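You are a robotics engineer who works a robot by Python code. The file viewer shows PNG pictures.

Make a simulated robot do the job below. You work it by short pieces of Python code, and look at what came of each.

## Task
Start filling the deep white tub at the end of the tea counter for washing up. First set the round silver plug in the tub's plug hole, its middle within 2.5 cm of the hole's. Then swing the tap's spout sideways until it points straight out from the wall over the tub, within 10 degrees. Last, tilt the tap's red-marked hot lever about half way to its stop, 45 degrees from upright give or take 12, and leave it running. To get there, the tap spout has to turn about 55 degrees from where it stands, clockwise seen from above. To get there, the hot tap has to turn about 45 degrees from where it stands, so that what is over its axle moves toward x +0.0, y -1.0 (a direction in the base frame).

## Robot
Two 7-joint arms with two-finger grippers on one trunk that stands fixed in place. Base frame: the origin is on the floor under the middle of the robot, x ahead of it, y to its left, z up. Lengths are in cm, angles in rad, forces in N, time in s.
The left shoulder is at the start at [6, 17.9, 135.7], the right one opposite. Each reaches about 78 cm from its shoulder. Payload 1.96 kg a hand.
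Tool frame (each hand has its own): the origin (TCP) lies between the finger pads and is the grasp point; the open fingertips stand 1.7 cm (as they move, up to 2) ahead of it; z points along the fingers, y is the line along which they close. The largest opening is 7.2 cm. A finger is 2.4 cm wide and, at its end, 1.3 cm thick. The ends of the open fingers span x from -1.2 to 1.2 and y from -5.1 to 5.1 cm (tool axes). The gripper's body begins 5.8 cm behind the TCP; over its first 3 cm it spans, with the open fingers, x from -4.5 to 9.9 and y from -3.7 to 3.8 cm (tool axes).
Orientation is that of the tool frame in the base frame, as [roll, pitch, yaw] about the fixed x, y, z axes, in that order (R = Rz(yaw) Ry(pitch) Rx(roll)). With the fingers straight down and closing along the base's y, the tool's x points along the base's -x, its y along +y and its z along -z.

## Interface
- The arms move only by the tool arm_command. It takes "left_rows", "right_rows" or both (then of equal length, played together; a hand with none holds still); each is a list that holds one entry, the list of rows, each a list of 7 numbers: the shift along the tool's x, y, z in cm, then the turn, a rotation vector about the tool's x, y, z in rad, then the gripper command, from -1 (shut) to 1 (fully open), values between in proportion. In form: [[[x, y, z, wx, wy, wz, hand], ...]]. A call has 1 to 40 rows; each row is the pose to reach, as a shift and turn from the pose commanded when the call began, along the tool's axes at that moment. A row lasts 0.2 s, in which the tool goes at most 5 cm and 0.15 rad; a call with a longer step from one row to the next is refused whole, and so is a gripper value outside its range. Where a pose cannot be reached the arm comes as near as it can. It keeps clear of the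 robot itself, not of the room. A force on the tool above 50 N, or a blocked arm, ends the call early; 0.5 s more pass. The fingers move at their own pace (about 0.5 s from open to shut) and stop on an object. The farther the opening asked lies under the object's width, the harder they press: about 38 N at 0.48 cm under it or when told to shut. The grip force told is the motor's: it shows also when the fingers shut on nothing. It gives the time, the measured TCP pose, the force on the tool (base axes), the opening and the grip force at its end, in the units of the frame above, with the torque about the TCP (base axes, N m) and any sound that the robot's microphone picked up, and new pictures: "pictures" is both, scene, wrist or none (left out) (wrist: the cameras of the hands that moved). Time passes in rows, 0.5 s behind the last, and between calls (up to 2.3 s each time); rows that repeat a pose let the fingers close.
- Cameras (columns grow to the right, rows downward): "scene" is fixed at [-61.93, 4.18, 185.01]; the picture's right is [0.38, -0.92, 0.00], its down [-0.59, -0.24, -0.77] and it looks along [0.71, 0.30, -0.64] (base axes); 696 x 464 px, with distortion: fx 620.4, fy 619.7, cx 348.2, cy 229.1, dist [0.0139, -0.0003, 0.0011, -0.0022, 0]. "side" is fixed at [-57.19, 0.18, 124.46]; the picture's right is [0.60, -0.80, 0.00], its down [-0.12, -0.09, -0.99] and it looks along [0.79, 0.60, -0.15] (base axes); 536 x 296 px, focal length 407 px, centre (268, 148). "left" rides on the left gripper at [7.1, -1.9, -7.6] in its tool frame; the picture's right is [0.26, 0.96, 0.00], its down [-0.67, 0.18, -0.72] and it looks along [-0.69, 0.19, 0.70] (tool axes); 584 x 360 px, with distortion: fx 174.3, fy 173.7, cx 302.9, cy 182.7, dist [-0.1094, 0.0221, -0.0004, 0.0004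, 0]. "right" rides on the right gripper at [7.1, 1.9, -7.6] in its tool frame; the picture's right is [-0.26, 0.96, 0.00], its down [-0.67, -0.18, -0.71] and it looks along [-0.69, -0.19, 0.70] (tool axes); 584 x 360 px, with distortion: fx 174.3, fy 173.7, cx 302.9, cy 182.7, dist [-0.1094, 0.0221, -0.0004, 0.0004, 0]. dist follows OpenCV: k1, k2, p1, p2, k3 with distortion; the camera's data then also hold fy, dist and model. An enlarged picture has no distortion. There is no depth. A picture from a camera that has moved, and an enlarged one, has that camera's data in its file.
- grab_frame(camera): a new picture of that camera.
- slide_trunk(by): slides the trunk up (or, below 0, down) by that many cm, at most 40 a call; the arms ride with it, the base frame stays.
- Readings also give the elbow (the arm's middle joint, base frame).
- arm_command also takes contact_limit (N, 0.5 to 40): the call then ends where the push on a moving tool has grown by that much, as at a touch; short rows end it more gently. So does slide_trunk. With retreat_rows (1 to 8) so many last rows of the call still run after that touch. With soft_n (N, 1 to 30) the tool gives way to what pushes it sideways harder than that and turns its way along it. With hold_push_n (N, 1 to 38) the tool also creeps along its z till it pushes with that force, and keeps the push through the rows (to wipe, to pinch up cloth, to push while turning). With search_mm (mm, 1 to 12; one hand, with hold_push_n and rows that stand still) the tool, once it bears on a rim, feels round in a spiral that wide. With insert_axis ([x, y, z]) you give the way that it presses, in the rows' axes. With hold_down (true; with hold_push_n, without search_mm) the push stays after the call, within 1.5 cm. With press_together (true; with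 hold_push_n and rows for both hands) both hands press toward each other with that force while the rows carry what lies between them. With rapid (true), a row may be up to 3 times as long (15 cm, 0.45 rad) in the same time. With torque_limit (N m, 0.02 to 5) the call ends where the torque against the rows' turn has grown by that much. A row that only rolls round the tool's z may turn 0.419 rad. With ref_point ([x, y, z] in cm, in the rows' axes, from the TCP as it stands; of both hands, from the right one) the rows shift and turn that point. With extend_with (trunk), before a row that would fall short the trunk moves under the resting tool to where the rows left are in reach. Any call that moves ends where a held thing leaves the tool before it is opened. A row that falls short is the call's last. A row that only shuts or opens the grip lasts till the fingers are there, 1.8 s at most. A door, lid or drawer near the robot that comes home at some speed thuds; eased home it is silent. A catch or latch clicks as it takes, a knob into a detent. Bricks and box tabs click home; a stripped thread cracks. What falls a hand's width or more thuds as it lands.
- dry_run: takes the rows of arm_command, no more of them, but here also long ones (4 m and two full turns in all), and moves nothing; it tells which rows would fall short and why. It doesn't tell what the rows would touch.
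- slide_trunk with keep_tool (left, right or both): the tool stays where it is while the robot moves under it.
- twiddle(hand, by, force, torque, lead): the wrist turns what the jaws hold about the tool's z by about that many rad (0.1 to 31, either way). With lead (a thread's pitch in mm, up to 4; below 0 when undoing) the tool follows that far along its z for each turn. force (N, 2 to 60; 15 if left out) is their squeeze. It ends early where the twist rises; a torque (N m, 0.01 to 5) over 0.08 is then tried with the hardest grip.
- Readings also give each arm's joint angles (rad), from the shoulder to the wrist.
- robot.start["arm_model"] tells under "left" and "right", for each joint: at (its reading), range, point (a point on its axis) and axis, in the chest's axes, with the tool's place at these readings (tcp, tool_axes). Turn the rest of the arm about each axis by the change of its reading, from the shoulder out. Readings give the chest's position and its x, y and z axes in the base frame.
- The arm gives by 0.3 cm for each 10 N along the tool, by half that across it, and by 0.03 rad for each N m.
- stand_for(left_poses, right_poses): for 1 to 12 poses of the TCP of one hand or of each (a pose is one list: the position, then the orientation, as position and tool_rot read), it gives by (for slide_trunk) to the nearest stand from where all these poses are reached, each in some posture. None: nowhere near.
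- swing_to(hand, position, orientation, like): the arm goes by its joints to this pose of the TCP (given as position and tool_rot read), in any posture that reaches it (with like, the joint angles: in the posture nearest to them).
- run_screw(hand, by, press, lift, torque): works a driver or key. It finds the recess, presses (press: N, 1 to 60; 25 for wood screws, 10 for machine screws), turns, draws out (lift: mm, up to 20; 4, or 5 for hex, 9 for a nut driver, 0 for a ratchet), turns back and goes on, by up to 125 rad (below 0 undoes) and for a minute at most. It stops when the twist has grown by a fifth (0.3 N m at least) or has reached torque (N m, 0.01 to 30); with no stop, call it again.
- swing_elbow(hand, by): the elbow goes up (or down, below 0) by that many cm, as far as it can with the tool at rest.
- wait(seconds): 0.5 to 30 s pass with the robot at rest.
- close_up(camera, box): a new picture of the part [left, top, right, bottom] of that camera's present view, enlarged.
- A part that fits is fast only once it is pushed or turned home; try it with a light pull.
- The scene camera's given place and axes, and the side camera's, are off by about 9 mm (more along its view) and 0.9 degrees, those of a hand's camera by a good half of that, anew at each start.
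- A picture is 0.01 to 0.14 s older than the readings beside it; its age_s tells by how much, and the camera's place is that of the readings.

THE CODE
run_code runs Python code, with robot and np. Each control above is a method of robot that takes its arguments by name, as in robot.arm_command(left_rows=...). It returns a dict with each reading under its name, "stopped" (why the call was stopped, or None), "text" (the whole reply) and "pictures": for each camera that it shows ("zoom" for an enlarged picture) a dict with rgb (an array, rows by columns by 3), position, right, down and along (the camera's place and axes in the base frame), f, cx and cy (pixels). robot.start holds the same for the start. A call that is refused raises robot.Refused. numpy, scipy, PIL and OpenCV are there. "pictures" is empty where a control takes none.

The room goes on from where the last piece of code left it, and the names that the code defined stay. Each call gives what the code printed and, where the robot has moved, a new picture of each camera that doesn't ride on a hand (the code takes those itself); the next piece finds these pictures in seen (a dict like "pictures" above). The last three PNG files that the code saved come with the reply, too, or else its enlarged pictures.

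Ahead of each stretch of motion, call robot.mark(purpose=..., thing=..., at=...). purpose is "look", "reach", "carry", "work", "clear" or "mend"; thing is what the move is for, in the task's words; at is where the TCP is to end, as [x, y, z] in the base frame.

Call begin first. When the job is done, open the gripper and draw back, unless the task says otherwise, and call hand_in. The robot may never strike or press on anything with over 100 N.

Request:
begin()

```text
The code runs in /workdir/runs/start0.
t: 0.0
left_position: [32.18, 43.02, 127.56]
left_tool_rot: [-3.138, -0.001, 3.14]
left_ft_force: [0.2, 0.4, 0.7]
left_ft_torque: [-0.01, 0.0, -0.03]
left_gripper_width: 7.22
left_finger_force: 0.1
left_joint angles: [0.764, 0.185, -0.002, 1.995, 0.0, 0.96, -0.766]
left_elbow: [11.92, 23.57, 161.5]
right_position: [34.13, 2.78, 120.26]
right_tool_rot: [-3.139, 0.0, -3.141]
right_ft_force: [-0.2, 0.5, 0.6]
right_ft_torque: [0.01, -0.02, 0.04]
right_gripper_width: 7.18
right_finger_force: 0.0
right_joint angles: [-0.447, 0.309, 0.202, 2.119, -0.094, 0.721, 0.71]
right_elbow: [15.99, -12.16, 160.35]
trunk travel left (down, up): [-90.2, 8.8]
chest position: [0.2, 0.2, 135.65]
chest axes: [[1.0, -0.0004, -0.0012], [0.0004, 1.0, -0.0012], [0.0012, 0.0012, 1.0]]
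at 0 s; pictures: scene, side
```

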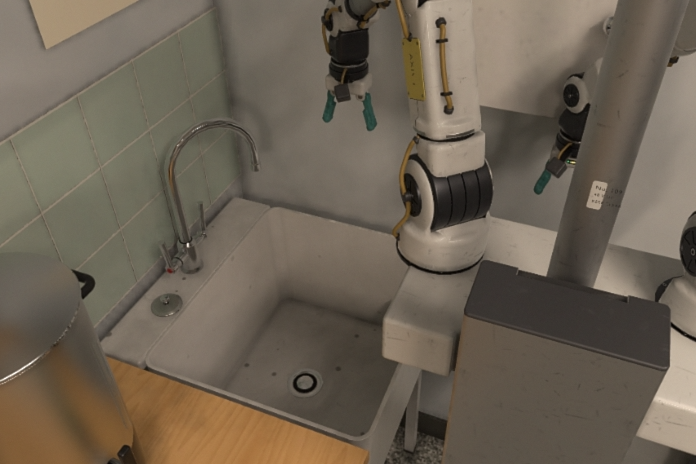

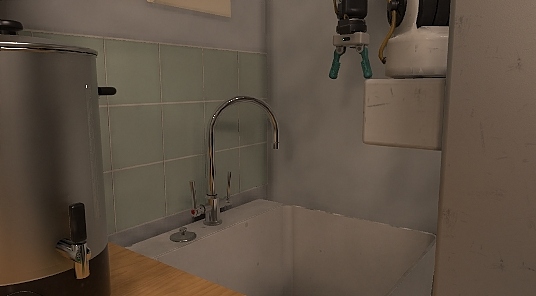

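```python
from PIL import Image
import json
print(robot.start.keys())
print(robot.start['arm_model'])
for k,v in robot.start['pictures'].items():
    print(k,{a:b for a,b in v.items() if a!='rgb'})
def sv(p,name):
    Image.fromarray(np.asarray(p['rgb']).astype(np.uint8)).save(name)
z1=robot.close_up(camera='scene',box=[130,190,250,330])
print(z1['text']); z1=z1['pictures']['zoom']; print({a:b for a,b in z1.items() if a!='rgb'}, z1['rgb'].shape)
z2=robot.close_up(camera='side',box=[160,160,250,250])
print(z2['text']); z2=z2['pictures']['zoom']; print({a:b for a,b in z2.items() if a!='rgb'}, z2['rgb'].shape)
l0=robot.grab_frame(camera='left'); print(l0['text']); l0=l0['pictures']['left']; print({a:b for a,b in l0.items() if a!='rgb'})
sv(z1,'z1.png');sv(z2,'z2.png');sv(l0,'l0.png')
```

```text
dict_keys(['stopped', 'text', 't', 'left_position', 'left_tool_rot', 'left_ft_force', 'left_ft_torque', 'left_gripper_width', 'left_finger_force', 'left_joint angles', 'left_elbow', 'right_position', 'right_tool_rot', 'right_ft_force', 'right_ft_torque', 'right_gripper_width', 'right_finger_force', 'right_joint angles', 'right_elbow', 'trunk travel left (down, up)', 'chest position', 'chest axes', 'pictures', 'arm_model'])
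{'left': {'at': [0.76393, 0.18431, -0.00105, 1.99491, 0.00017, 0.96011, -0.7655], 'range': [[-2.25147, 2.25147], [-0.31416, 2.70526], [-2.56563, 2.56563], [0.03491, 2.56563], [-2.86234, 2.86234], [-2.00713, 0.95993], [-3.00197, 3.00197]], 'point': [[5.86, 17.7, -9.93], [5.84, 17.69, 0.07], [6.91, 18.7, 8.03], [11.84, 23.43, 25.98], [19.2, 30.49, 23.11], [31.81, 42.61, 10.97], [31.83, 42.63, 3.97]], 'axis': [[-0.0012, -0.0012, 1.0], [-0.6918, 0.7221, 0.0001], [-0.1313, -0.1256, -0.9834], [-0.6925, 0.7214, 0.0003], [-0.5925, -0.569, 0.5702], [-0.6926, 0.7213, 0.0002], [-0.0027, -0.0029, 1.0]], 'slides': [False, False, False, False, False, False, False], 'tcp': [31.86, 42.66, -7.83], 'tool_axes': [[-1.0, 0.0005, -0.0027], [0.0005, 1.0, 0.0029], [0.0027, 0.0029, -1.0]]}, 'right': {'at': [-0.44646, 0.3091, 0.20316, 2.11953, -0.09407, 0.72117, 0.71122], 'range': [[-2.25147, 2.25147], [-0.31416, 2.70526], [-2.56563, 2.56563], [0.03491, 2.56563], [-2.86234, 2.86234], [-2.00713, 0.95993], [-3.00197, 3.00197]], 'point': [[5.86, -18.01, -9.98], [5.84, -18.02, 0.02], [8.06, -16.97, 7.74], [15.83, -12.49, 24.73], [23.02, -6.73, 19.49], [33.69, 2.46, 3.52], [33.7, 2.46, -3.48]], 'axis': [[0.0012, 0.0012, -1.0], [-0.4318, 0.902, 0.0006], [0.2733, 0.1302, 0.9531], [-0.5964, 0.8003, 0.0617], [0.5013, 0.4315, -0.75], [-0.6527, 0.7577, -0.0004], [0.0015, 0.0007, -1.0]], 'slides': [False, False, False, False, False, False, False], 'tcp': [33.72, 2.47, -15.28], 'tool_axes': [[-1.0, 0.0001, -0.0015], [0.0001, 1.0, 0.0007], [0.0015, 0.0007, -1.0]]}}
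scene {'position': array([-61.93,   4.18, 185.01]), 'right': array([ 0.3839, -0.9234,  0.    ]), 'down': array([-0.5887, -0.2448, -0.7704]), 'along': array([ 0.7114,  0.2958, -0.6375]), 'f': 620.4, 'cx': 348.2, 'cy': 229.1, 'fy': 619.7, 'dist': array([ 0.0139, -0.0003,  0.0011, -0.0022,  0.    ]), 'model': 'radial', 'age_s': 0.116}
right {'position': array([ 26.96,   4.72, 127.81]), 'right': array([ 0.2617,  0.9651, -0.001 ]), 'down': array([ 0.6751, -0.1823,  0.7149]), 'along': array([ 0.6897, -0.1878, -0.6993]), 'f': 174.3, 'cx': 302.9, 'cy': 182.7, 'fy': 173.7, 'dist': array([-0.1094,  0.0221, -0.0004,  0.0004,  0.    ]), 'model': 'radial', 'age_s': 0.024}
left {'position': array([ 25.06,  40.9 , 135.06]), 'right': array([-2.614e-01,  9.652e-01, -9.000e-04]), 'down': array([0.6743, 0.1833, 0.7154]), 'along': array([ 0.6907,  0.1864, -0.6988]), 'f': 174.3, 'cx': 302.9, 'cy': 182.7, 'fy': 173.7, 'dist': array([-0.1094,  0.0221, -0.0004,  0.0004,  0.    ]), 'model': 'radial', 'age_s': 0.028}
side {'position': array([-57.19,   0.18, 124.46]), 'right': array([ 0.6035, -0.7974,  0.    ]), 'down': array([-0.1208, -0.0914, -0.9885]), 'along': array([ 0.7882,  0.5965, -0.1515]), 'f': 406.6, 'cx': 268.0, 'cy': 148.0, 'age_s': 0.104}
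3.29 times; it has an f, cx and cy of its own
{'position': array([-61.93,   4.18, 185.01]), 'right': array([ 0.3839, -0.9234,  0.    ]), 'down': array([-0.5887, -0.2448, -0.7704]), 'along': array([ 0.7114,  0.2958, -0.6375]), 'f': 2038.4, 'cx': 865.7, 'cy': 128.5, 'age_s': 0.116} (460, 696, 3)
3.29 times; it has an f, cx and cy of its own
{'position': array([-57.19,   0.18, 124.46]), 'right': array([ 0.6035, -0.7974,  0.    ]), 'down': array([-0.1208, -0.0914, -0.9885]), 'along': array([ 0.7882,  0.5965, -0.1515]), 'f': 1337.3, 'cx': 475.2, 'cy': -39.5, 'age_s': 0.104} (296, 536, 3)
taken
{'position': array([ 25.06,  40.9 , 135.06]), 'right': array([-2.614e-01,  9.652e-01, -9.000e-04]), 'down': array([0.6743, 0.1833, 0.7154]), 'along': array([ 0.6907,  0.1864, -0.6988]), 'f': 174.3, 'cx': 302.9, 'cy': 182.7, 'fy': 173.7, 'dist': array([-0.1094,  0.0221, -0.0004,  0.0004,  0.    ]), 'model': 'radial', 'age_s': 0.028}
at 0 s; pictures: z1.png, z2.png, l0.png
```

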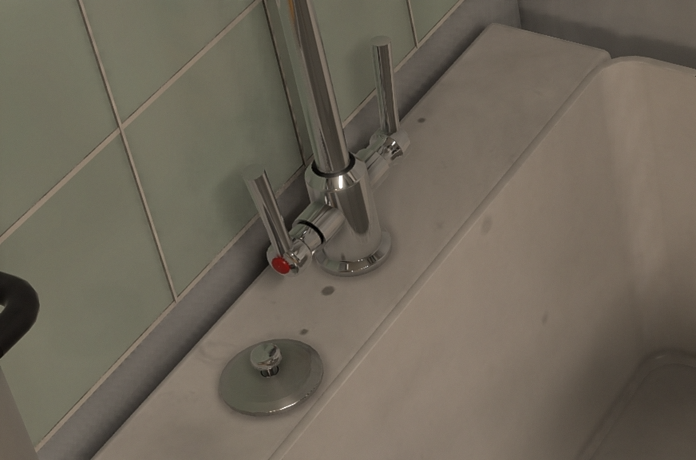

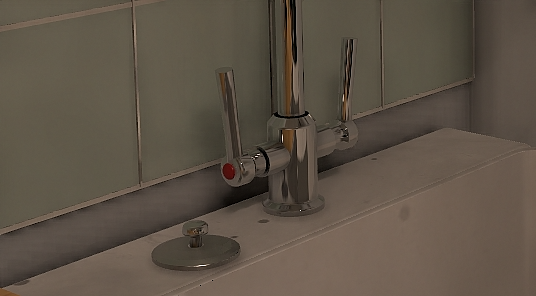

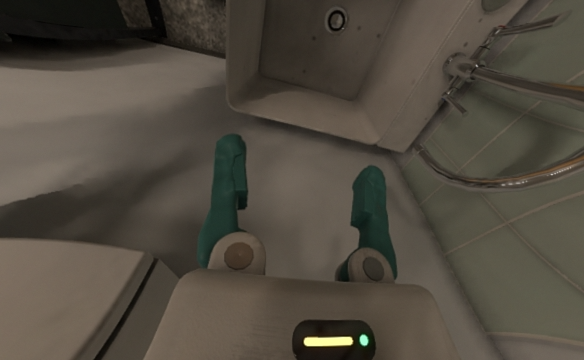

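```python
import cv2
from scipy.spatial.transform import Rotation as Rot
def ray(p,u,v):
    f=p['f'];fy=p.get('fy',f)
    if 'dist' in p:
        K=np.array([[f,0,p['cx']],[0,fy,p['cy']],[0,0,1.]])
        x,y=cv2.undistortPointsIter(np.array([[[u,v]]],float),K,np.array(p['dist'],float),None,None,(3,100,1e-9))[0,0]
    else:
        x=(u-p['cx'])/f;y=(v-p['cy'])/fy
    d=x*np.array(p['right'])+y*np.array(p['down'])+np.array(p['along'])
    return np.array(p['position'],float),d/np.linalg.norm(d)
def proj(p,P):
    d=np.array(P,float)-p['position']
    x=d@p['right'];y=d@p['down'];z=d@p['along']
    x/=z;y/=z
    if 'dist' in p:
        k1,k2,p1,p2,k3=p['dist'];r2=x*x+y*y;s=1+k1*r2+k2*r2*r2+k3*r2**3
        x,y=x*s+2*p1*x*y+p2*(r2+2*x*x),y*s+p1*(r2+2*y*y)+2*p2*x*y
    return np.array([p['cx']+p['f']*x,p['cy']+p.get('fy',p['f'])*y])
def tri(*obs):
    A=np.zeros((3,3));b=np.zeros(3);rs=[]
    for p,u,v in obs:
        o,d=ray(p,u,v);M=np.eye(3)-np.outer(d,d);A+=M;b+=M@o;rs.append((o,M))
    P=np.linalg.solve(A,b)
    return P.round(2),[round(float(np.linalg.norm(M@(P-o))),2) for o,M in rs]
def onz(p,u,v,z):
    o,d=ray(p,u,v);return o+d*(z-o[2])/d[2]
def zoom(cam,box):
    return robot.close_up(camera=cam,box=box)['pictures']['zoom']
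s0=robot.start['pictures']['scene'];d0=robot.start['pictures']['side']
r0=robot.grab_frame(camera='right')['pictures']['right']
z3=zoom('left',[400,0,584,200]);z4=zoom('left',[280,0,400,80])
sv(z3,'z3.png');sv(z4,'z4.png');sv(r0,'r0.png')
print(z3['rgb'].shape,z4['rgb'].shape)
print('red',tri((z1,280,265),(z2,228,171)))
print('hot top',tri((z1,254,171),(z2,224,69)))
print('cold top',tri((z1,380,40),(z2,349,39)))
print('knob top',tri((z1,265,350),(z2,195,223)))
print('base',tri((z1,353,250),(z2,294,204)))
```

```text
(359, 584, 3) (359, 584, 3)
red (array([13.91, 78.37, 91.47]), [0.46, 0.46])
hot top (array([13.73, 78.34, 99.91]), [0.43, 0.43])
cold top (array([28.89, 78.8 , 99.69]), [0.43, 0.43])
knob top (array([ 8.76, 76.49, 89.01]), [0.5, 0.5])
base (array([21.07, 78.25, 86.75]), [0.42, 0.42])
at 0 s; pictures: z3.png, z4.png, r0.png
```

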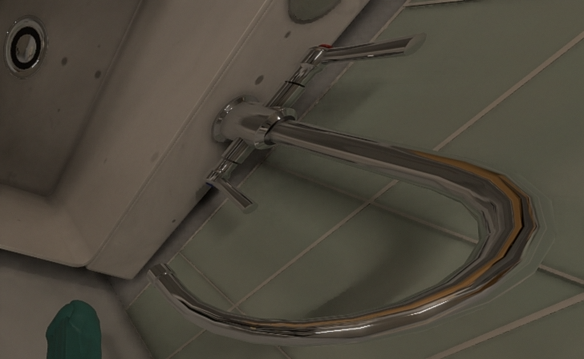

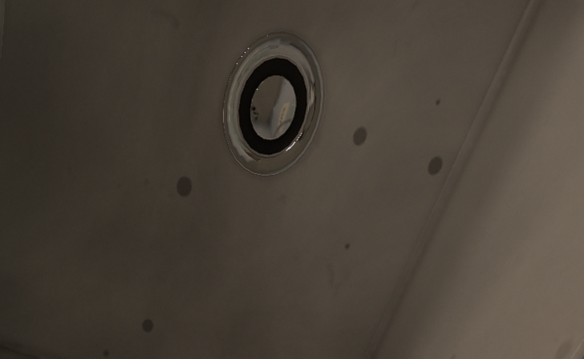

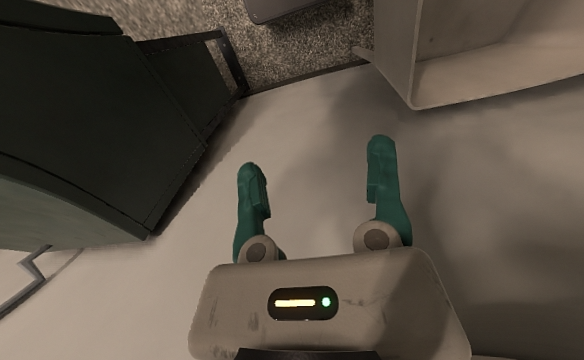

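```python
z5=zoom('scene',[150,100,290,200]);z6=zoom('side',[195,85,295,160]);z7=zoom('scene',[230,330,370,420])
sv(z5,'z5.png');sv(z6,'z6.png');sv(z7,'z7.png')
```

```text
at 0 s; pictures: z5.png, z6.png, z7.png
```

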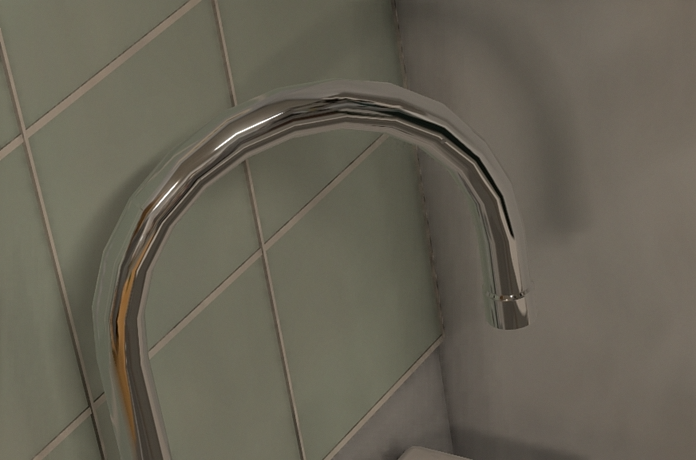

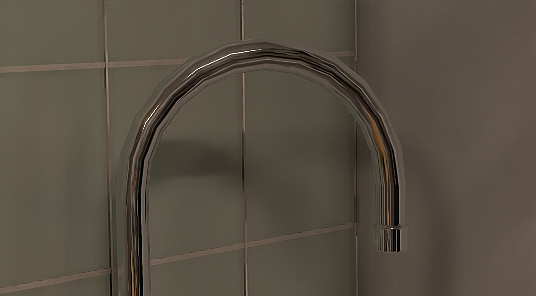

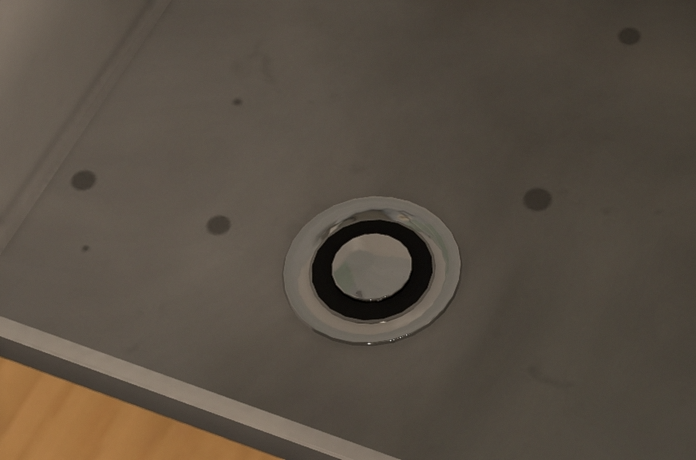

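```python
from scipy.optimize import least_squares
for p,c in [(z1,'scene'),(z5,'scene'),(z7,'scene'),(s0,'scene'),(z2,'side'),(z6,'side'),(d0,'side'),(z3,'left'),(z4,'left'),(l0,'left'),(r0,'right')]: p['cam']=c
OBS={
'red':[(z1,280,265),(z2,228,171),(z3,323,46)],
'hot':[(z1,254,171),(z2,224,69),(z3,417,43)],
'cold':[(z1,380,40),(z2,349,39),(z3,250,208)],
'sA':[(z1,327.5,290.5),(z2,263,221),(z3,259,79)],
'sB':[(z1,304,332),(z3,288,34)],
'sC':[(z1,421,120),(z2,374,158),(z3,173,221)],
'tip':[(z5,512,321),(z6,391,250),(z3,156,267)],
'drain':[(z7,372,267),(z4,273,107)],
'f1':[(z7,218,225),(z4,360,136)],
'f2':[(z7,83,180),(z4,435,165)],
'f3':[(z7,237,101),(z4,347,246)],
'f4':[(z7,537,199),(z4,184,186)],
'f5':[(z7,629,36),(z4,148,326)],
'f6':[(z7,86,248),(z4,437,102)],
'knob':[(z1,265,350),(z2,195,223)],
}
for k,o in OBS.items(): print(k,tri(*o))
z8=zoom('scene',[305,70,395,140]);z9=zoom('side',[315,30,390,90]);z8['cam']='scene';z9['cam']='side'
z10=zoom('scene',[140,285,195,325]);z10['cam']='scene'
sv(z8,'z8.png');sv(z9,'z9.png');sv(z10,'z10.png')
```

```text
red (array([14.41, 78.93, 91.15]), [0.54, 0.46, 0.18])
hot (array([14.23, 78.98, 99.73]), [0.61, 0.37, 0.4])
cold (array([29.29, 79.21, 99.56]), [0.52, 0.4, 0.23])
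sA (array([17.64, 78.46, 86.14]), [0.63, 0.43, 0.32])
sB (array([13.75, 77.34, 86.45]), [0.5, 0.5])
sC (array([36.32, 82.56, 86.14]), [0.61, 0.48, 0.26])
tip (array([ 36.89,  67.95, 106.52]), [0.28, 0.39, 0.12])
drain (array([22.09, 51.55, 55.84]), [0.63, 0.63])
f1 (array([21.68, 60.1 , 55.55]), [0.64, 0.64])
f2 (array([21.56, 67.92, 55.61]), [0.63, 0.63])
f3 (array([29.19, 62.88, 55.65]), [0.6, 0.6])
f4 (array([29.27, 45.53, 55.63]), [0.59, 0.59])
f5 (array([41.28, 45.26, 55.5 ]), [0.59, 0.59])
f6 (array([17.88, 65.66, 55.54]), [0.64, 0.64])
knob (array([ 8.76, 76.49, 89.01]), [0.5, 0.5])
at 0 s; pictures: z8.png, z9.png, z10.png
```

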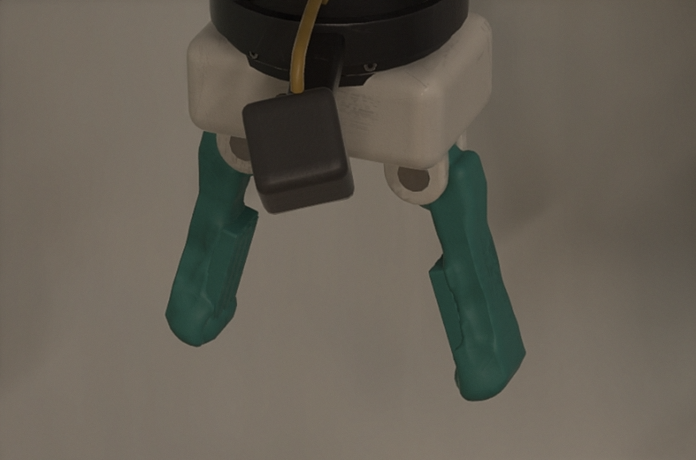

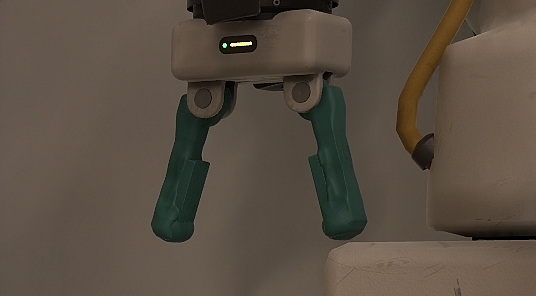

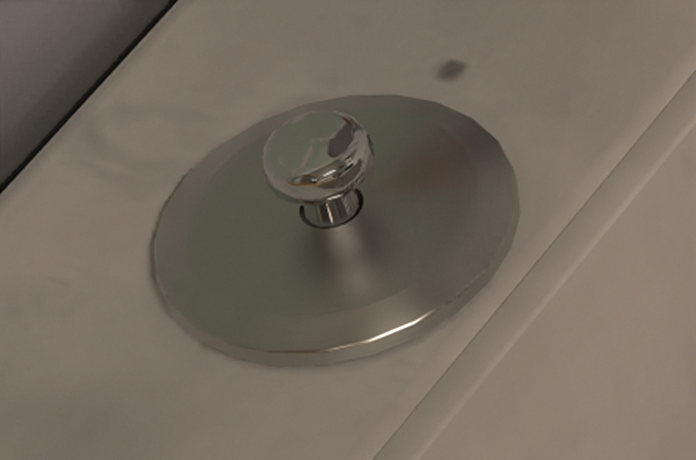

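```python
def Rof(rpy): return Rot.from_euler('xyz',rpy).as_matrix()
st=robot.start
for p in (z3,z4,l0): p['Rt']=Rof(st['left_tool_rot'])
r0['Rt']=Rof(st['right_tool_rot'])
CAMS=['scene','side','left']
def corr(p,X=None):
    X=CX if X is None else X
    if p['cam'] not in CAMS: return p
    i=CAMS.index(p['cam']);dt=X[6*i:6*i+3];dr=X[6*i+3:6*i+6]
    A=np.array([p['right'],p['down'],p['along']]).T
    q={k:v for k,v in p.items()}
    q['position']=p['position']+A@dt
    B=A@Rot.from_rotvec(dr).as_matrix()
    q['right'],q['down'],q['along']=B.T
    return q
OBS['tipL']=[(z8,197,328),(z9,173,238)]
OBS['tipR']=[(z8,487,382),(z9,343,237)]
KNOWN={'tipL':(np.array([32.18,43.02+4.35,125.9]),0.25),'tipR':(np.array([32.18,43.02-4.35,125.9]),0.25)}
SAMEZ=[['f1','f2','f3','f4','f5','f6'],['sA','sB','sC'],['hot','cold']]
def BA(verbose=True):
    global CX,PT
    names=list(OBS)
    x0=np.concatenate([np.zeros(18)]+[tri(*OBS[k])[0] for k in names])
    def res(x):
        r=[]
        for i,(st_,sr) in enumerate([(0.55,0.009),(0.55,0.009),(0.3,0.005)]):
            r+=list(x[6*i:6*i+3]/(st_*np.array([1,1,1.5])))+list(x[6*i+3:6*i+6]/sr)
        P={k:x[18+3*j:21+3*j] for j,k in enumerate(names)}
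        cache={}
        for k in names:
            for p,u,v in OBS[k]:
                if id(p) not in cache: cache[id(p)]=corr(p,x)
                sg=max(1.0,p['f']*0.08/np.linalg.norm(P[k]-p['position']))
                if k[0] not in 'fs': sg*=2
                r+=list((proj(cache[id(p)],P[k])-[u,v])/sg)
            if k in KNOWN: r+=list((P[k]-KNOWN[k][0])/KNOWN[k][1])
        for g in SAMEZ:
            zz=np.array([P[k][2] for k in g]);r+=list((zz-zz.mean())/0.05)
        return np.array(r)
    s=least_squares(res,x0)
    CX=s.x[:18];PT={k:s.x[18+3*j:21+3*j] for j,k in enumerate(names)}
    C=np.linalg.inv(s.jac.T@s.jac);sd=np.sqrt(np.diag(C))
    if verbose:
        print('cost',s.cost,len(s.fun),CX.round(3))
        for j,k in enumerate(names): print(k,PT[k].round(2),sd[18+3*j:21+3*j].round(2),[tuple((proj(corr(p),PT[k])-[u,v]).round(1).tolist()) for p,u,v in OBS[k]])
BA()
```

```text
cost 5.901194876488707 115 [ 0.221  0.272 -0.228 -0.    -0.003  0.012  0.006 -0.033  0.34  -0.002
  0.005  0.001 -0.042 -0.094  0.247 -0.    -0.003 -0.005]
red [14.68 78.97 90.93] [0.37 0.45 0.44] [(0.8, 0.9), (0.4, 0.3), (1.5, 1.2)]
hot [14.42 78.93 99.51] [0.35 0.43 0.38] [(-0.9, 0.7), (-0.8, -0.5), (-1.5, -0.5)]
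cold [29.43 79.   99.49] [0.41 0.43 0.38] [(0.1, 0.6), (0.3, -1.9), (0.3, -0.0)]
sA [17.86 78.43 85.93] [0.37 0.43 0.46] [(0.2, 0.2), (-0.1, -0.1), (0.1, 0.2)]
sB [13.84 77.67 85.94] [0.36 0.43 0.46] [(-0.3, -0.2), (-0.4, -0.3)]
sC [36.5  82.44 85.93] [0.45 0.46 0.46] [(0.0, -0.4), (0.2, 0.4), (0.4, -0.3)]
tip [ 37.11  67.84 106.32] [0.43 0.37 0.34] [(1.4, 0.6), (0.1, 0.5), (1.5, 1.0)]
drain [22.14 51.79 55.09] [0.44 0.41 0.77] [(-0.2, -0.0), (-0.2, -0.0)]
f1 [21.74 60.4  54.82] [0.43 0.43 0.72] [(-0.2, -0.2), (-0.2, -0.1)]
f2 [21.65 68.29 54.82] [0.43 0.48 0.72] [(-0.2, 0.2), (-0.1, 0.1)]
f3 [29.34 63.21 54.82] [0.46 0.44 0.72] [(-0.1, 0.2), (-0.1, 0.1)]
f4 [29.35 45.72 54.82] [0.45 0.37 0.72] [(0.3, 0.3), (0.3, 0.2)]
f5 [41.38 45.4  54.81] [0.52 0.37 0.72] [(-0.2, -0.5), (-0.2, -0.3)]
f6 [17.94 66.   54.82] [0.42 0.47 0.72] [(0.0, -0.2), (0.0, -0.1)]
knob [ 9.54 77.23 88.43] [0.48 0.55 0.54] [(-0.3, 0.1), (0.3, -0.0)]
tipL [ 32.13  47.46 125.97] [0.22 0.19 0.18] [(3.2, -0.5), (-1.0, 0.7)]
tipR [ 32.22  38.65 125.96] [0.22 0.18 0.18] [(-0.6, 0.8), (0.1, 0.1)]
at 0 s; pictures: none, as the robot has not moved
```

```python
C=corr
def onplane(p,u,v,P0,n):
    o,d=ray(p,u,v);n=np.array(n,float);return o+d*((np.array(P0)-o)@n)/(d@n)
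print('plug rim');
for uv in [(153,250),(521,200),(380,95),(290,352),(200,160),(460,300)]: print(onz(C(z10),*uv,86.4).round(2))
print('stem base',onz(C(z10),331,205,86.9).round(2))
print('knob',onz(C(z10),263,155,88.2).round(2),onz(C(z10),374,150,88.2).round(2), onz(C(z10),315,145,88.5).round(2))
for uv in [(183,228),(208,228),(195,221),(195,235),(195,247),(152,254),(240,248),(196,270)]:
    print('side',uv,onplane(C(z2),*uv,PT['knob'],[0.65,0.75,0]).round(2))
print('tub corners')
for uv in [(270,208),(146,364),(366,441),(236,198),(100,345),(395,236),(420,370)]: print(uv,onz(C(s0),*uv,86).round(1))
for uv in [(230,108),(378,148),(405,153),(228,10)]: print('l',uv,onz(C(l0),*uv,86).round(1))
print('floor corners')
for uv in [(260,75),(355,100)]: print('l',uv,onz(C(l0),*uv,55).round(1))
TAP=np.array([22.0,79.0,86]);dv=PT['tip']-TAP;dv[2]=0;dv/=np.linalg.norm(dv);n=np.cross(dv,[0,0,1])
print('spout arc')
for uv in [(132,280),(116,280),(150,280),(132,190),(160,108),(255,55),(255,39),(255,70),(340,80),(385,160),(391,226),(391,250)]:
    P=onplane(C(z6),*uv,TAP,n);print(uv,P.round(2),round((P-TAP)@dv,2))
z11=zoom('side',[0,10,130,296]);z11['cam']='side'
z12=zoom('side',[165,215,205,250]);z12['cam']='side'
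z13=zoom('scene',[0,230,160,464]);z13['cam']='scene'
sv(z11,'z11.png');sv(z12,'z12.png');sv(z13,'z13.png')
```

```text
plug rim
[ 7.38 79.86 86.4 ]
[11.07 74.1  86.4 ]
[12.43 78.24 86.4 ]
[ 6.17 75.9  86.4 ]
[ 9.68 80.45 86.4 ]
[ 8.46 73.7  86.4 ]
stem base [ 9.25 77.03 86.9 ]
knob [ 8.92 78.02 88.2 ] [ 9.81 76.14 88.2 ] [ 9.28 77.03 88.5 ]
side (183, 228) [ 8.83 77.85 88.09]
side (208, 228) [10.26 76.61 87.94]
side (195, 221) [ 9.53 77.24 88.59]
side (195, 235) [ 9.5  77.26 87.45]
side (195, 247) [ 9.48 77.28 86.48]
side (152, 254) [ 7.02 79.42 86.18]
side (240, 248) [12.08 75.03 86.12]
side (196, 270) [ 9.49 77.27 84.6 ]
tub corners
(270, 208) [48.5 72.5 86. ]
(146, 364) [-5.5 71.6 86. ]
(366, 441) [-5.2 25.  86. ]
(236, 198) [49.1 83.  86. ]
(100, 345) [-5.  83.3 86. ]
(395, 236) [49.8 38.5 86. ]
(420, 370) [13.1 20.7 86. ]
l (230, 108) [49.5 25.5 86. ]
l (378, 148) [50.4 73.8 86. ]
l (405, 153) [49.4 84.4 86. ]
l (228, 10) [27.3 24.7 86. ]
floor corners
l (260, 75) [47.3 28.  55. ]
l (355, 100) [46.3 70.4 55. ]
spout arc
(132, 280) [ 21.85  79.11 105.08] -0.19
(116, 280) [ 20.95  79.77 105.14] -1.3
(150, 280) [ 22.86  78.36 105.02] 1.07
(132, 190) [ 21.96  79.03 111.39] -0.05
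(160, 108) [ 23.61  77.81 117.02] 2.01
(255, 55) [ 29.04  73.8  120.58] 8.76
(255, 39) [ 29.05  73.79 121.69] 8.77
(255, 70) [ 29.03  73.8  119.54] 8.75
(340, 80) [ 34.01  70.13 118.76] 14.93
(385, 160) [ 36.72  68.12 112.95] 18.3
(391, 226) [ 37.1   67.84 108.12] 18.77
(391, 250) [ 37.1   67.84 106.35] 18.78
at 0 s; pictures: z11.png, z12.png, z13.png
```

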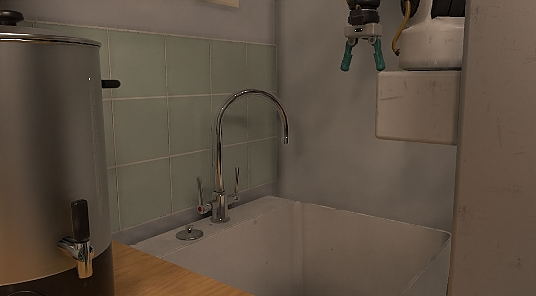

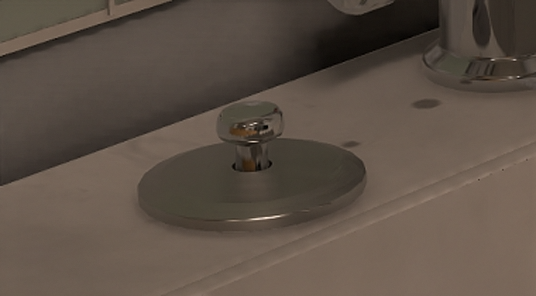

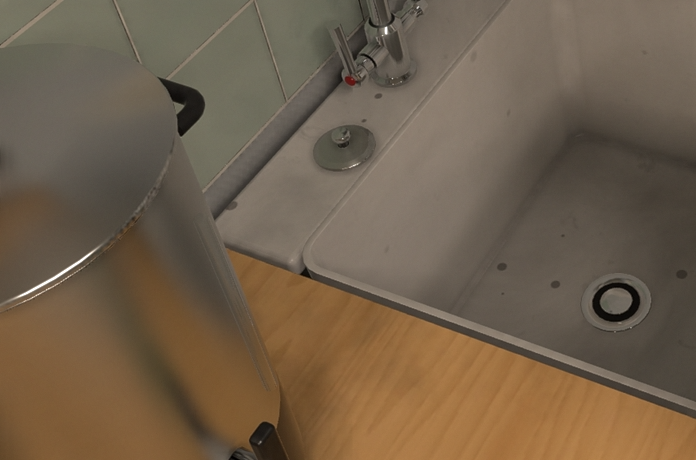

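```python
print('urn handle',tri((C(z13),198,100),(C(d0),115,91)))
print('wall corner',tri((C(z5),443,337),(C(d0),266,185)))
print('tile cross',tri((C(z5),262,250),(C(z6),244,245)), tri((C(z5),236,105),(C(z6),242,60)), tri((C(z5),22,140),(C(z6),106,65)),tri((C(z5),91,405),(C(z6),110,271)))
print('tile bottom',tri((C(z1),175,301),(C(z2),141,186)))
print('tile top corner',tri((C(s0),214,7),(C(d0),266,53)))
for uv in [(250,92),(360,62)]: print('floor/wall',onz(r0,*uv,0).round(1),onz(r0,*uv,8).round(1))
print('tub corner',tri((r0,413,107),(C(l0),230,108)))
for uv in [(148,238),(243,95),(0,0),(222,30)]: print('bin',uv,ray(r0,*uv)[1].round(2),onplane(r0,*uv,[52,0,0],[1,0,0]).round(1))
for uv in [(150,252),(175,277),(0,238),(112,358)]: print('box',uv,ray(C(l0),*uv)[1].round(2),onplane(C(l0),*uv,[54,0,0],[1,0,0]).round(1))
for uv in [(480,105),(555,117)]: print('box s',uv,onplane(C(s0),*uv,[54,0,0],[1,0,0]).round(1),onplane(C(s0),*uv,[45,0,0],[1,0,0]).round(1))
print('bracket',tri((C(s0),384,357),(C(d0),364,143)),tri((C(s0),384,319),(C(d0),365,81)))
def big(p,name,s=2):
    im=Image.fromarray(np.clip((np.asarray(p['rgb'])/255.)**0.7*255,0,255).astype(np.uint8));im.resize((im.width*s,im.height*s),Image.LANCZOS).save(name)
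big(s0,'a.png');big(l0,'b.png');big(d0,'c.png')
```

```text
urn handle (array([-17.45,  62.05, 123.4 ]), [0.15, 0.15])
wall corner (array([55.44, 85.02, 89.31]), [0.29, 0.29])
tile cross (array([ 40.  ,  84.46, 104.84]), [0.05, 0.05]) (array([ 30.63,  76.66, 120.1 ]), [0.21, 0.21]) (array([ 24.89,  84.39, 119.76]), [0.07, 0.07]) (array([ 25.41,  84.82, 104.66]), [0.06, 0.06])
tile bottom (array([10.2 , 84.49, 89.76]), [0.05, 0.05])
tile top corner (array([ 54.54,  84.66, 134.98]), [0.01, 0.01])
floor/wall [ 55.2 -41.6   0. ] [ 53.4 -38.7   8. ]
floor/wall [56.2 34.3  0. ] [54.3 32.4  8. ]
tub corner (array([48.54, 26.01, 87.65]), [0.08, 0.08])
bin (148, 238) [ 0.46 -0.83 -0.31] [ 52.  -40.1 111.1]
bin (243, 95) [ 0.2  -0.37 -0.91] [ 52.  -40.8  16. ]
bin (0, 0) [-0.22 -0.74 -0.63] [ 52.   87.4 198.1]
bin (222, 30) [-0.07 -0.34 -0.94] [ 52.  126.3 462. ]
box (150, 252) [ 0.85 -0.46 -0.26] [ 54.   25.3 126.1]
box (175, 277) [ 0.92 -0.34 -0.19] [ 54.   30.2 128.9]
box (0, 238) [ 0.65 -0.73 -0.2 ] [ 54.    8.6 126.1]
box (112, 358) [ 0.91 -0.41  0.07] [ 54.   27.9 137.1]
box s (480, 105) [ 54.   22.9 122.9] [ 45.   21.4 127.7]
box s (555, 117) [ 54.    7.9 123.2] [ 45.    7.5 128. ]
bracket (array([-10.49,  20.52, 117.41]), [0.04, 0.04]) (array([-10.41,  20.73, 124.89]), [0.05, 0.05])
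at 0 s; pictures: a.png, b.png, c.png
```

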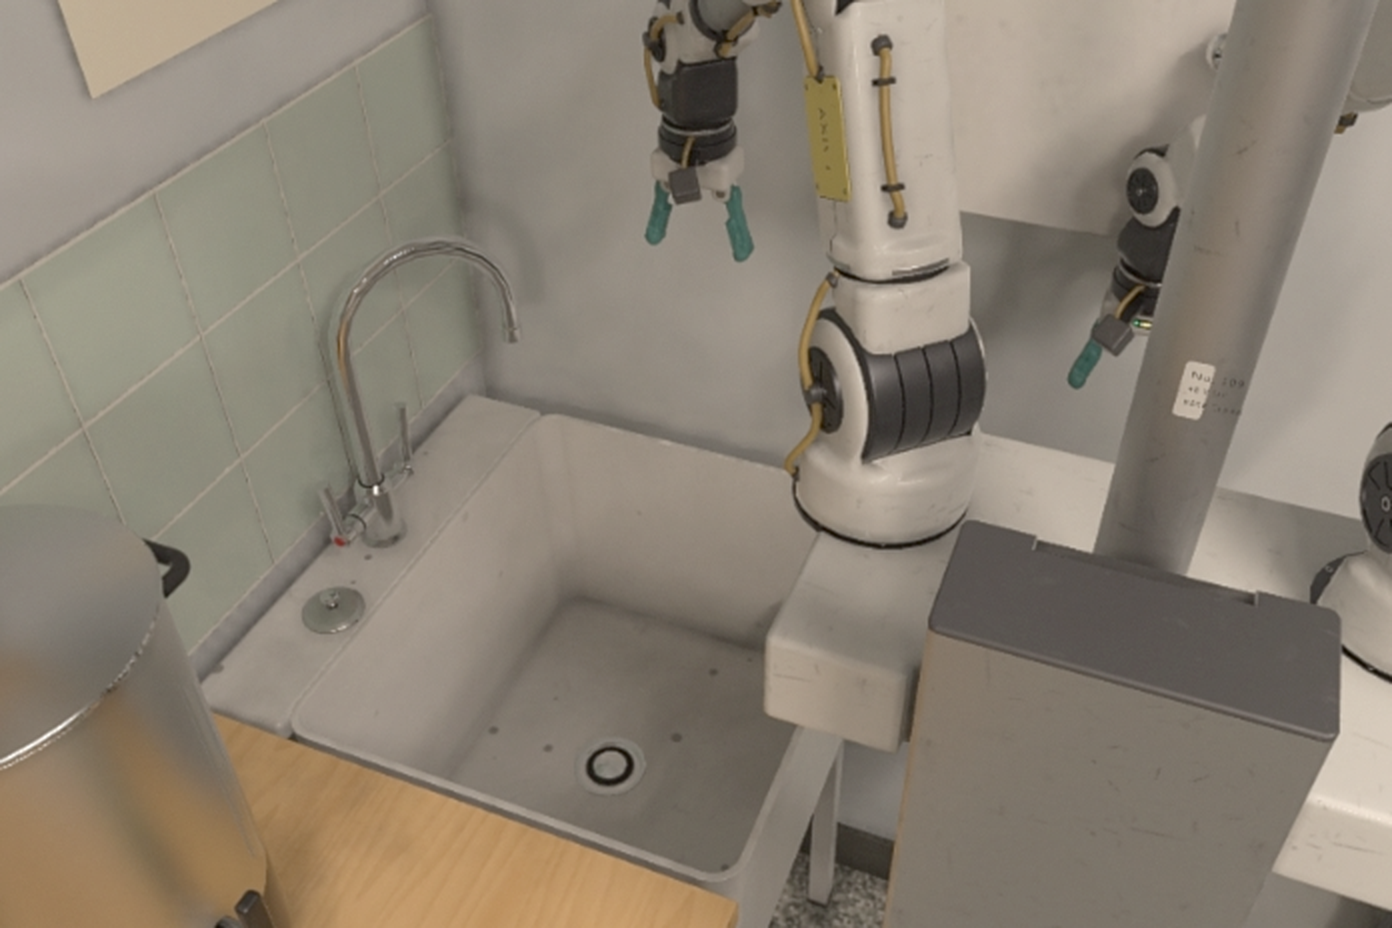

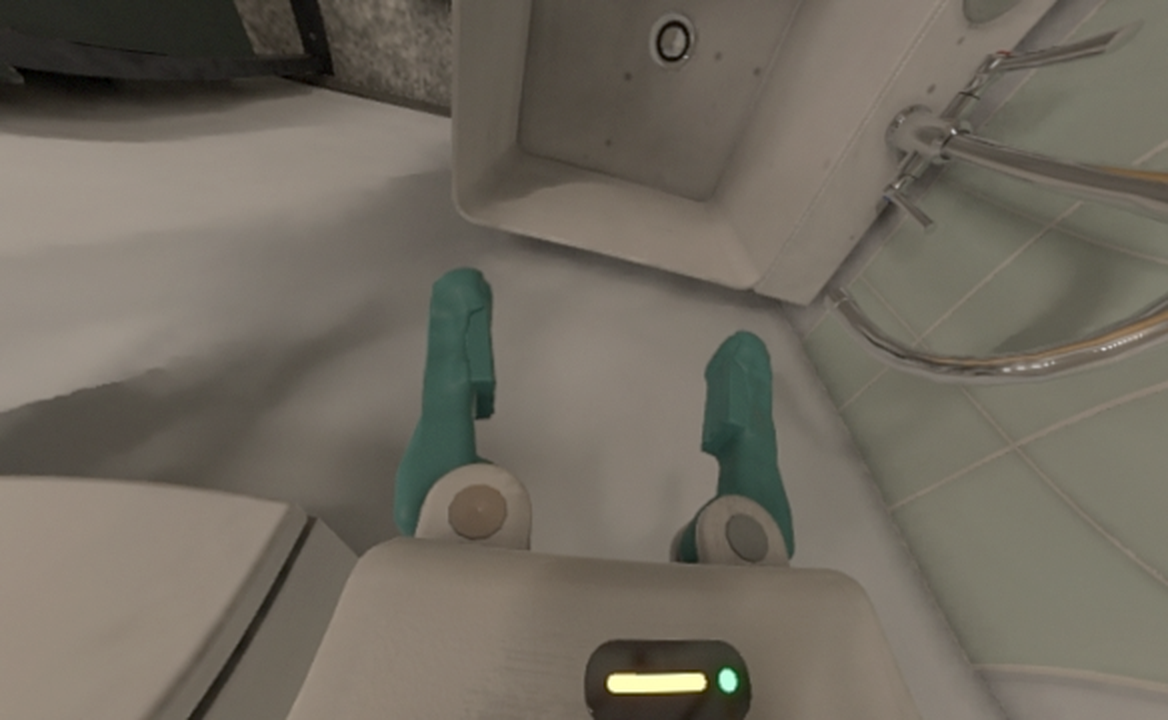

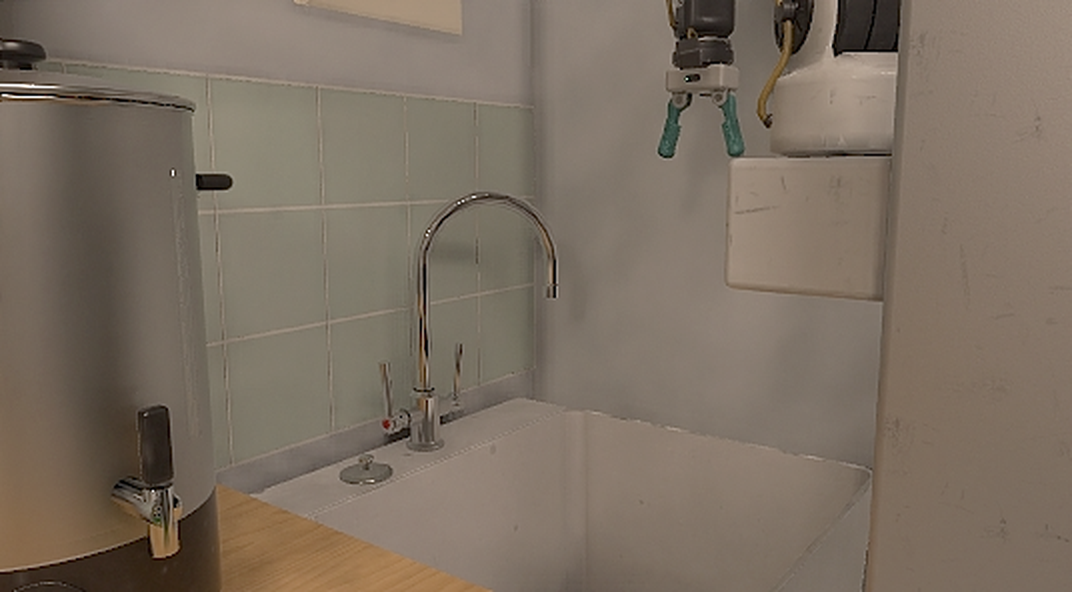

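```python
from scipy.spatial.transform import Slerp, RotationSpline
from scipy.interpolate import CubicSpline, PchipInterpolator
ez=np.array([0,0,1.])
def ori(psi,tau):
    psi,tau=np.radians([psi,tau]);f=np.array([np.sin(psi),np.cos(psi),0])
    z=f*np.sin(tau)-ez*np.cos(tau);x=-f*np.cos(tau)-ez*np.sin(tau)
    return np.array([x,np.cross(z,x),z]).T
def pose(P,R): return [float(a) for a in P]+[float(a) for a in Rot.from_matrix(R).as_euler('xyz')]
poses=[pose([9.2,76.7,88.9],ori(25,25)),pose([7,72,98],ori(25,25)),pose([22,51.4,57.5],ori(25,25)),pose([37.1,67.8,110],ori(-10,65)),pose([22,60.2,110],ori(43,65)),pose([14.6,79,98],ori(15,40)),pose([14.6,74,96],ori(15,70))]
print(robot.stand_for(left_poses=poses))
for p in poses: print(robot.stand_for(left_poses=[p])['text'])
AM=robot.start['arm_model']['left']
def fk(q,chest):
    T=np.eye(4);pts=[]
    for i in range(7):
        a=np.array(AM['axis'][i]);p=np.array(AM['point'][i]);pts.append((T@np.r_[p,1])[:3]+chest)
        R=Rot.from_rotvec(a/np.linalg.norm(a)*(q[i]-AM['at'][i])).as_matrix();M=np.eye(4);M[:3,:3]=R;M[:3,3]=p-R@p;T=T@M
    return (T@np.r_[AM['tcp'],1])[:3]+chest,T[:3,:3]@np.array(AM['tool_axes']).T,pts
def ik(P,R,q0,chest):
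    rg=np.array(AM['range'])
    def r(q):
        p,r_,_=fk(q,chest);return np.r_[p-P,20*Rot.from_matrix(r_@R.T).as_rotvec(),0.05*(q-q0),0.1*q[2]]
    s=least_squares(r,np.clip(q0,rg[:,0]+1e-4,rg[:,1]-1e-4),bounds=(rg[:,0],rg[:,1]));return s.x,np.linalg.norm(s.fun[:6])
for dz in (-14,-17):
    q=np.array(st['left_joint angles']);ch=np.array(st['chest position'])+[0,0,dz]
    for p in poses:
        q,e=ik(np.array(p[:3]),Rof(p[3:]),q,ch);pts=fk(q,ch)[2];print(dz,q.round(2),round(e,2),pts[3].round(0),pts[5].round(0))
```

```text
{'stopped': None, 'text': 'by: -30.0', 'by': -30.0, 'pictures': {}}
by: -30.0
by: -20.0
by: -30.0
by: -20.0
by: 0.0
by: -20.0
by: -10.0
-14 [ 1.59  1.3   0.03  1.05  0.39  0.42 -0.78] 0.0 [  6.  45. 126.] [  6.  70. 106.]
-14 [ 1.66  0.9   0.05  1.5   0.45  0.39 -0.89] 0.0 [  4.  41. 136.] [  4.  65. 115.]
-14 [ 1.32  2.12  0.22  0.91  0.15 -0.31 -0.49] 0.0 [ 12.  38. 105.] [19. 44. 75.]
-14 [ 0.91  0.86  0.19  1.49  1.4  -0.94 -0.93] 0.0 [ 20.  35. 137.] [ 40.  51. 118.]
-14 [ 1.45  0.42  0.02  2.3  -0.8  -0.8   0.32] 0.0 [  8.  32. 145.] [ 10.  48. 118.]
-14 [ 1.64  1.07  0.27  1.3  -0.52  0.11  0.22] 0.0 [  5.  43. 132.] [ 11.  67. 112.]
-14 [ 1.53  1.11  0.07  1.7  -0.21 -0.88  0.  ] 0.0 [  7.  44. 131.] [ 10.  57. 102.]
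-17 [ 1.59  1.21  0.02  1.11  0.39  0.45 -0.77] 0.0 [  6.  44. 125.] [  6.  70. 106.]
-17 [ 1.64  0.83  0.03  1.52  0.43  0.44 -0.85] 0.0 [  5.  40. 134.] [  4.  65. 115.]
-17 [ 1.34  1.97  0.21  1.13  0.14 -0.39 -0.47] 0.0 [ 12.  41. 105.] [19. 44. 75.]
-17 [ 0.92  0.79  0.2   1.5   1.45 -0.94 -1.01] 0.0 [ 20.  35. 135.] [ 40.  51. 118.]
-17 [ 1.44  0.31  0.02  2.31 -0.87 -0.74  0.43] 0.0 [  8.  29. 143.] [ 10.  48. 118.]
-17 [ 1.66  1.    0.3   1.33 -0.5   0.16  0.19] 0.0 [  5.  42. 130.] [ 11.  67. 112.]
-17 [ 1.54  1.01  0.08  1.77 -0.21 -0.84  0.01] 0.0 [  7.  42. 130.] [ 10.  57. 102.]
at 0 s; pictures: scene, side
```

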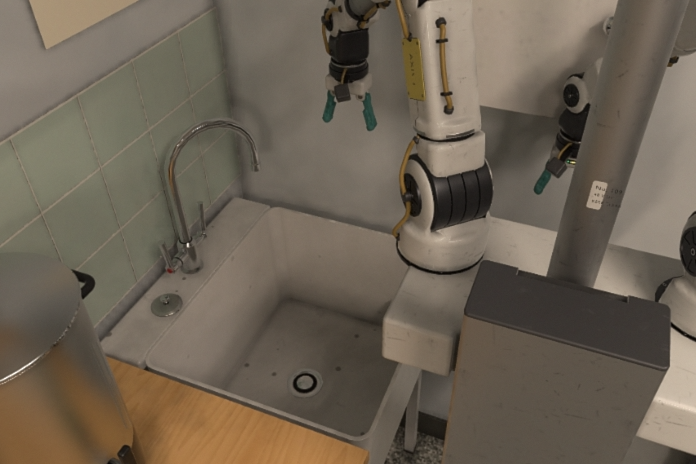

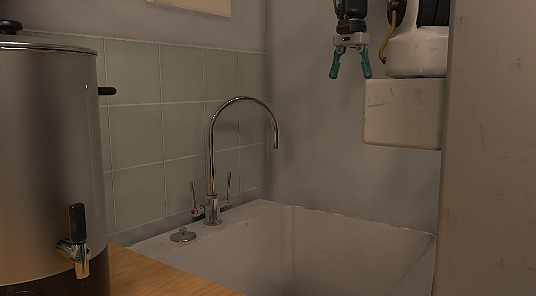

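```python
cmdP=np.array(st['left_position'],float);cmdR=Rof(st['left_tool_rot']);cmdG=1.0
def g_of(w): return float(np.clip(w/7.2*2-1,-1,1))
def rows_of(path,P0=None,R0=None):
    P0=cmdP if P0 is None else P0;R0=cmdR if R0 is None else R0
    return [[*map(float,R0.T@(np.array(P)-P0)),*map(float,Rot.from_matrix(R0.T@R).as_rotvec()),float(g)] for P,R,g in path]
for dz in (17,20):
    seq=[poses[1],poses[0],poses[1],pose([15,58,90],ori(25,25)),poses[2],pose([28,54,100],ori(10,45)),poses[3],poses[4],pose([10,58,105],ori(25,50)),poses[5],poses[6]]
    path=[(np.array(p[:3])+[0,0,dz],Rof(p[3:]),1) for p in seq]
    print(dz,robot.dry_run(left_rows=[rows_of(path)])['text'])
```

```text
17 every row is in reach
20 every row is in reach
at 0 s; pictures: scene, side
```

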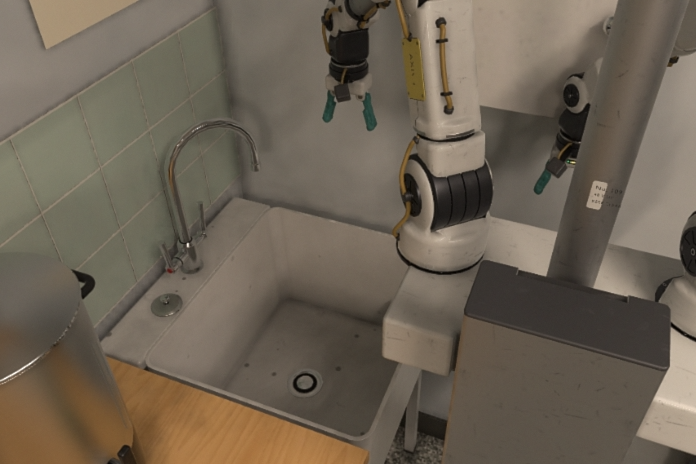

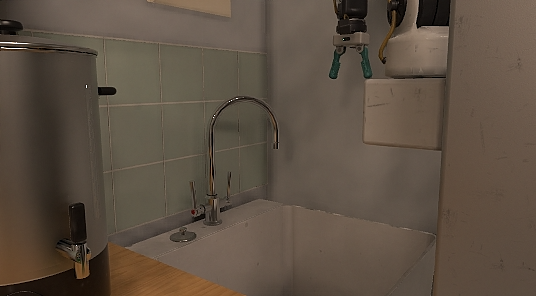

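```python
def spline(wps,v=3.0,w=0.11,nmin=3):
    W=[(cmdP,cmdR,cmdG)]+[(np.array(P,float),R,g) for P,R,g in wps]
    s=[0]
    for a,b in zip(W[:-1],W[1:]):
        s.append(s[-1]+max(np.linalg.norm(b[0]-a[0])/v,Rot.from_matrix(a[1].T@b[1]).magnitude()/w,1e-3))
    s=np.array(s);n=max(nmin,int(np.ceil(s[-1]*1.25)))
    t=np.arange(1,n+1)/n;u=(0.5*t+0.5*(3*t*t-2*t**3))*s[-1];u[-1]=s[-1]
    Pp=PchipInterpolator(s,np.array([a[0] for a in W]))(u)
    Rr=RotationSpline(s,Rot.from_matrix([a[1] for a in W]))(u).as_matrix()
    gg=np.interp(u,s,[a[2] for a in W])
    return list(zip(Pp,Rr,gg))
def show(r):
    R=Rof(r['left_tool_rot'])
    print('t',r['t'],'stopped',r['stopped'],'P',r['left_position'],'cmd',cmdP.round(2),'roterr',Rot.from_matrix(R@cmdR.T).as_rotvec().round(3))
    print(' F',r['left_ft_force'],'T',r['left_ft_torque'],'w',r['left_gripper_width'],'gf',r['left_finger_force'],'q',r['left_joint angles'],'elb',r['left_elbow'],'chest',r['chest position'])
    known=('t:','left_','right_','trunk','chest')
    for l in r['text'].split('\n'):
        if not l.startswith(known): print(' >',l)
def go(path,**kw):
    global cmdP,cmdR,cmdG,last
    r=robot.arm_command(left_rows=[rows_of(path)],**kw);last=r
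    if r['stopped'] or 'soft_n' in kw:
        cmdP=np.array(r['left_position'],float);cmdR=Rof(r['left_tool_rot'])
    else: cmdP=np.array(path[-1][0],float);cmdR=path[-1][1]
    cmdG=path[-1][2];show(r);return r
Rp=ori(25,25);G=np.array([9.2,76.7,88.9]);pre=G-6*Rp[:,2]
robot.mark(purpose='reach',thing='round silver plug',at=[float(a) for a in G])
r=robot.slide_trunk(by=-18);cmdP=np.array(r['left_position'],float);cmdR=Rof(r['left_tool_rot']);show(r)
path=spline([([13,62,103.5],ori(45,17),g_of(4.8)),(pre,Rp,g_of(4.8))])
print(len(path),robot.dry_run(left_rows=[rows_of(path)])['text'])
r=go(path,pictures='wrist');l1=r['pictures']['left'];l1['cam']='left'
z14=zoom('scene',[115,210,235,330]);z15=zoom('side',[140,170,240,250]);z14['cam']='scene';z15['cam']='side'
big(l1,'a.png');sv(z14,'b.png');big(z15,'c.png')
```

```text
t 2.8 stopped None P [32.09, 42.91, 109.66] cmd [ 32.09  42.91 109.66] roterr [0. 0. 0.]
 F [0.9, 0.3, 0.0] T [-0.02, 0.02, -0.04] w 7.22 gf 0.0 q [0.766, 0.185, 0.002, 1.993, 0.0, 0.962, -0.766] elb [12.0, 23.76, 143.67] chest [0.28, 0.15, 117.63]
19 every row is in reach
t 7.5 stopped None P [7.98, 74.52, 94.65] cmd [ 8.13 74.4  94.34] roterr [ 0.002 -0.004 -0.002]
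 F [0.1, -0.3, -0.1] T [-0.02, 0.02, 0.0] w 4.87 gf 0.1 q [1.466, 0.96, -0.197, 1.372, 0.728, 0.515, -1.002] elb [7.97, 41.96, 130.59] chest [0.03, 0.22, 117.7]
 > left joints allow a turn about the tool's z of: [3.142, -4.189]
at 8 s; pictures: scene, side, a.png, b.png, c.png
```

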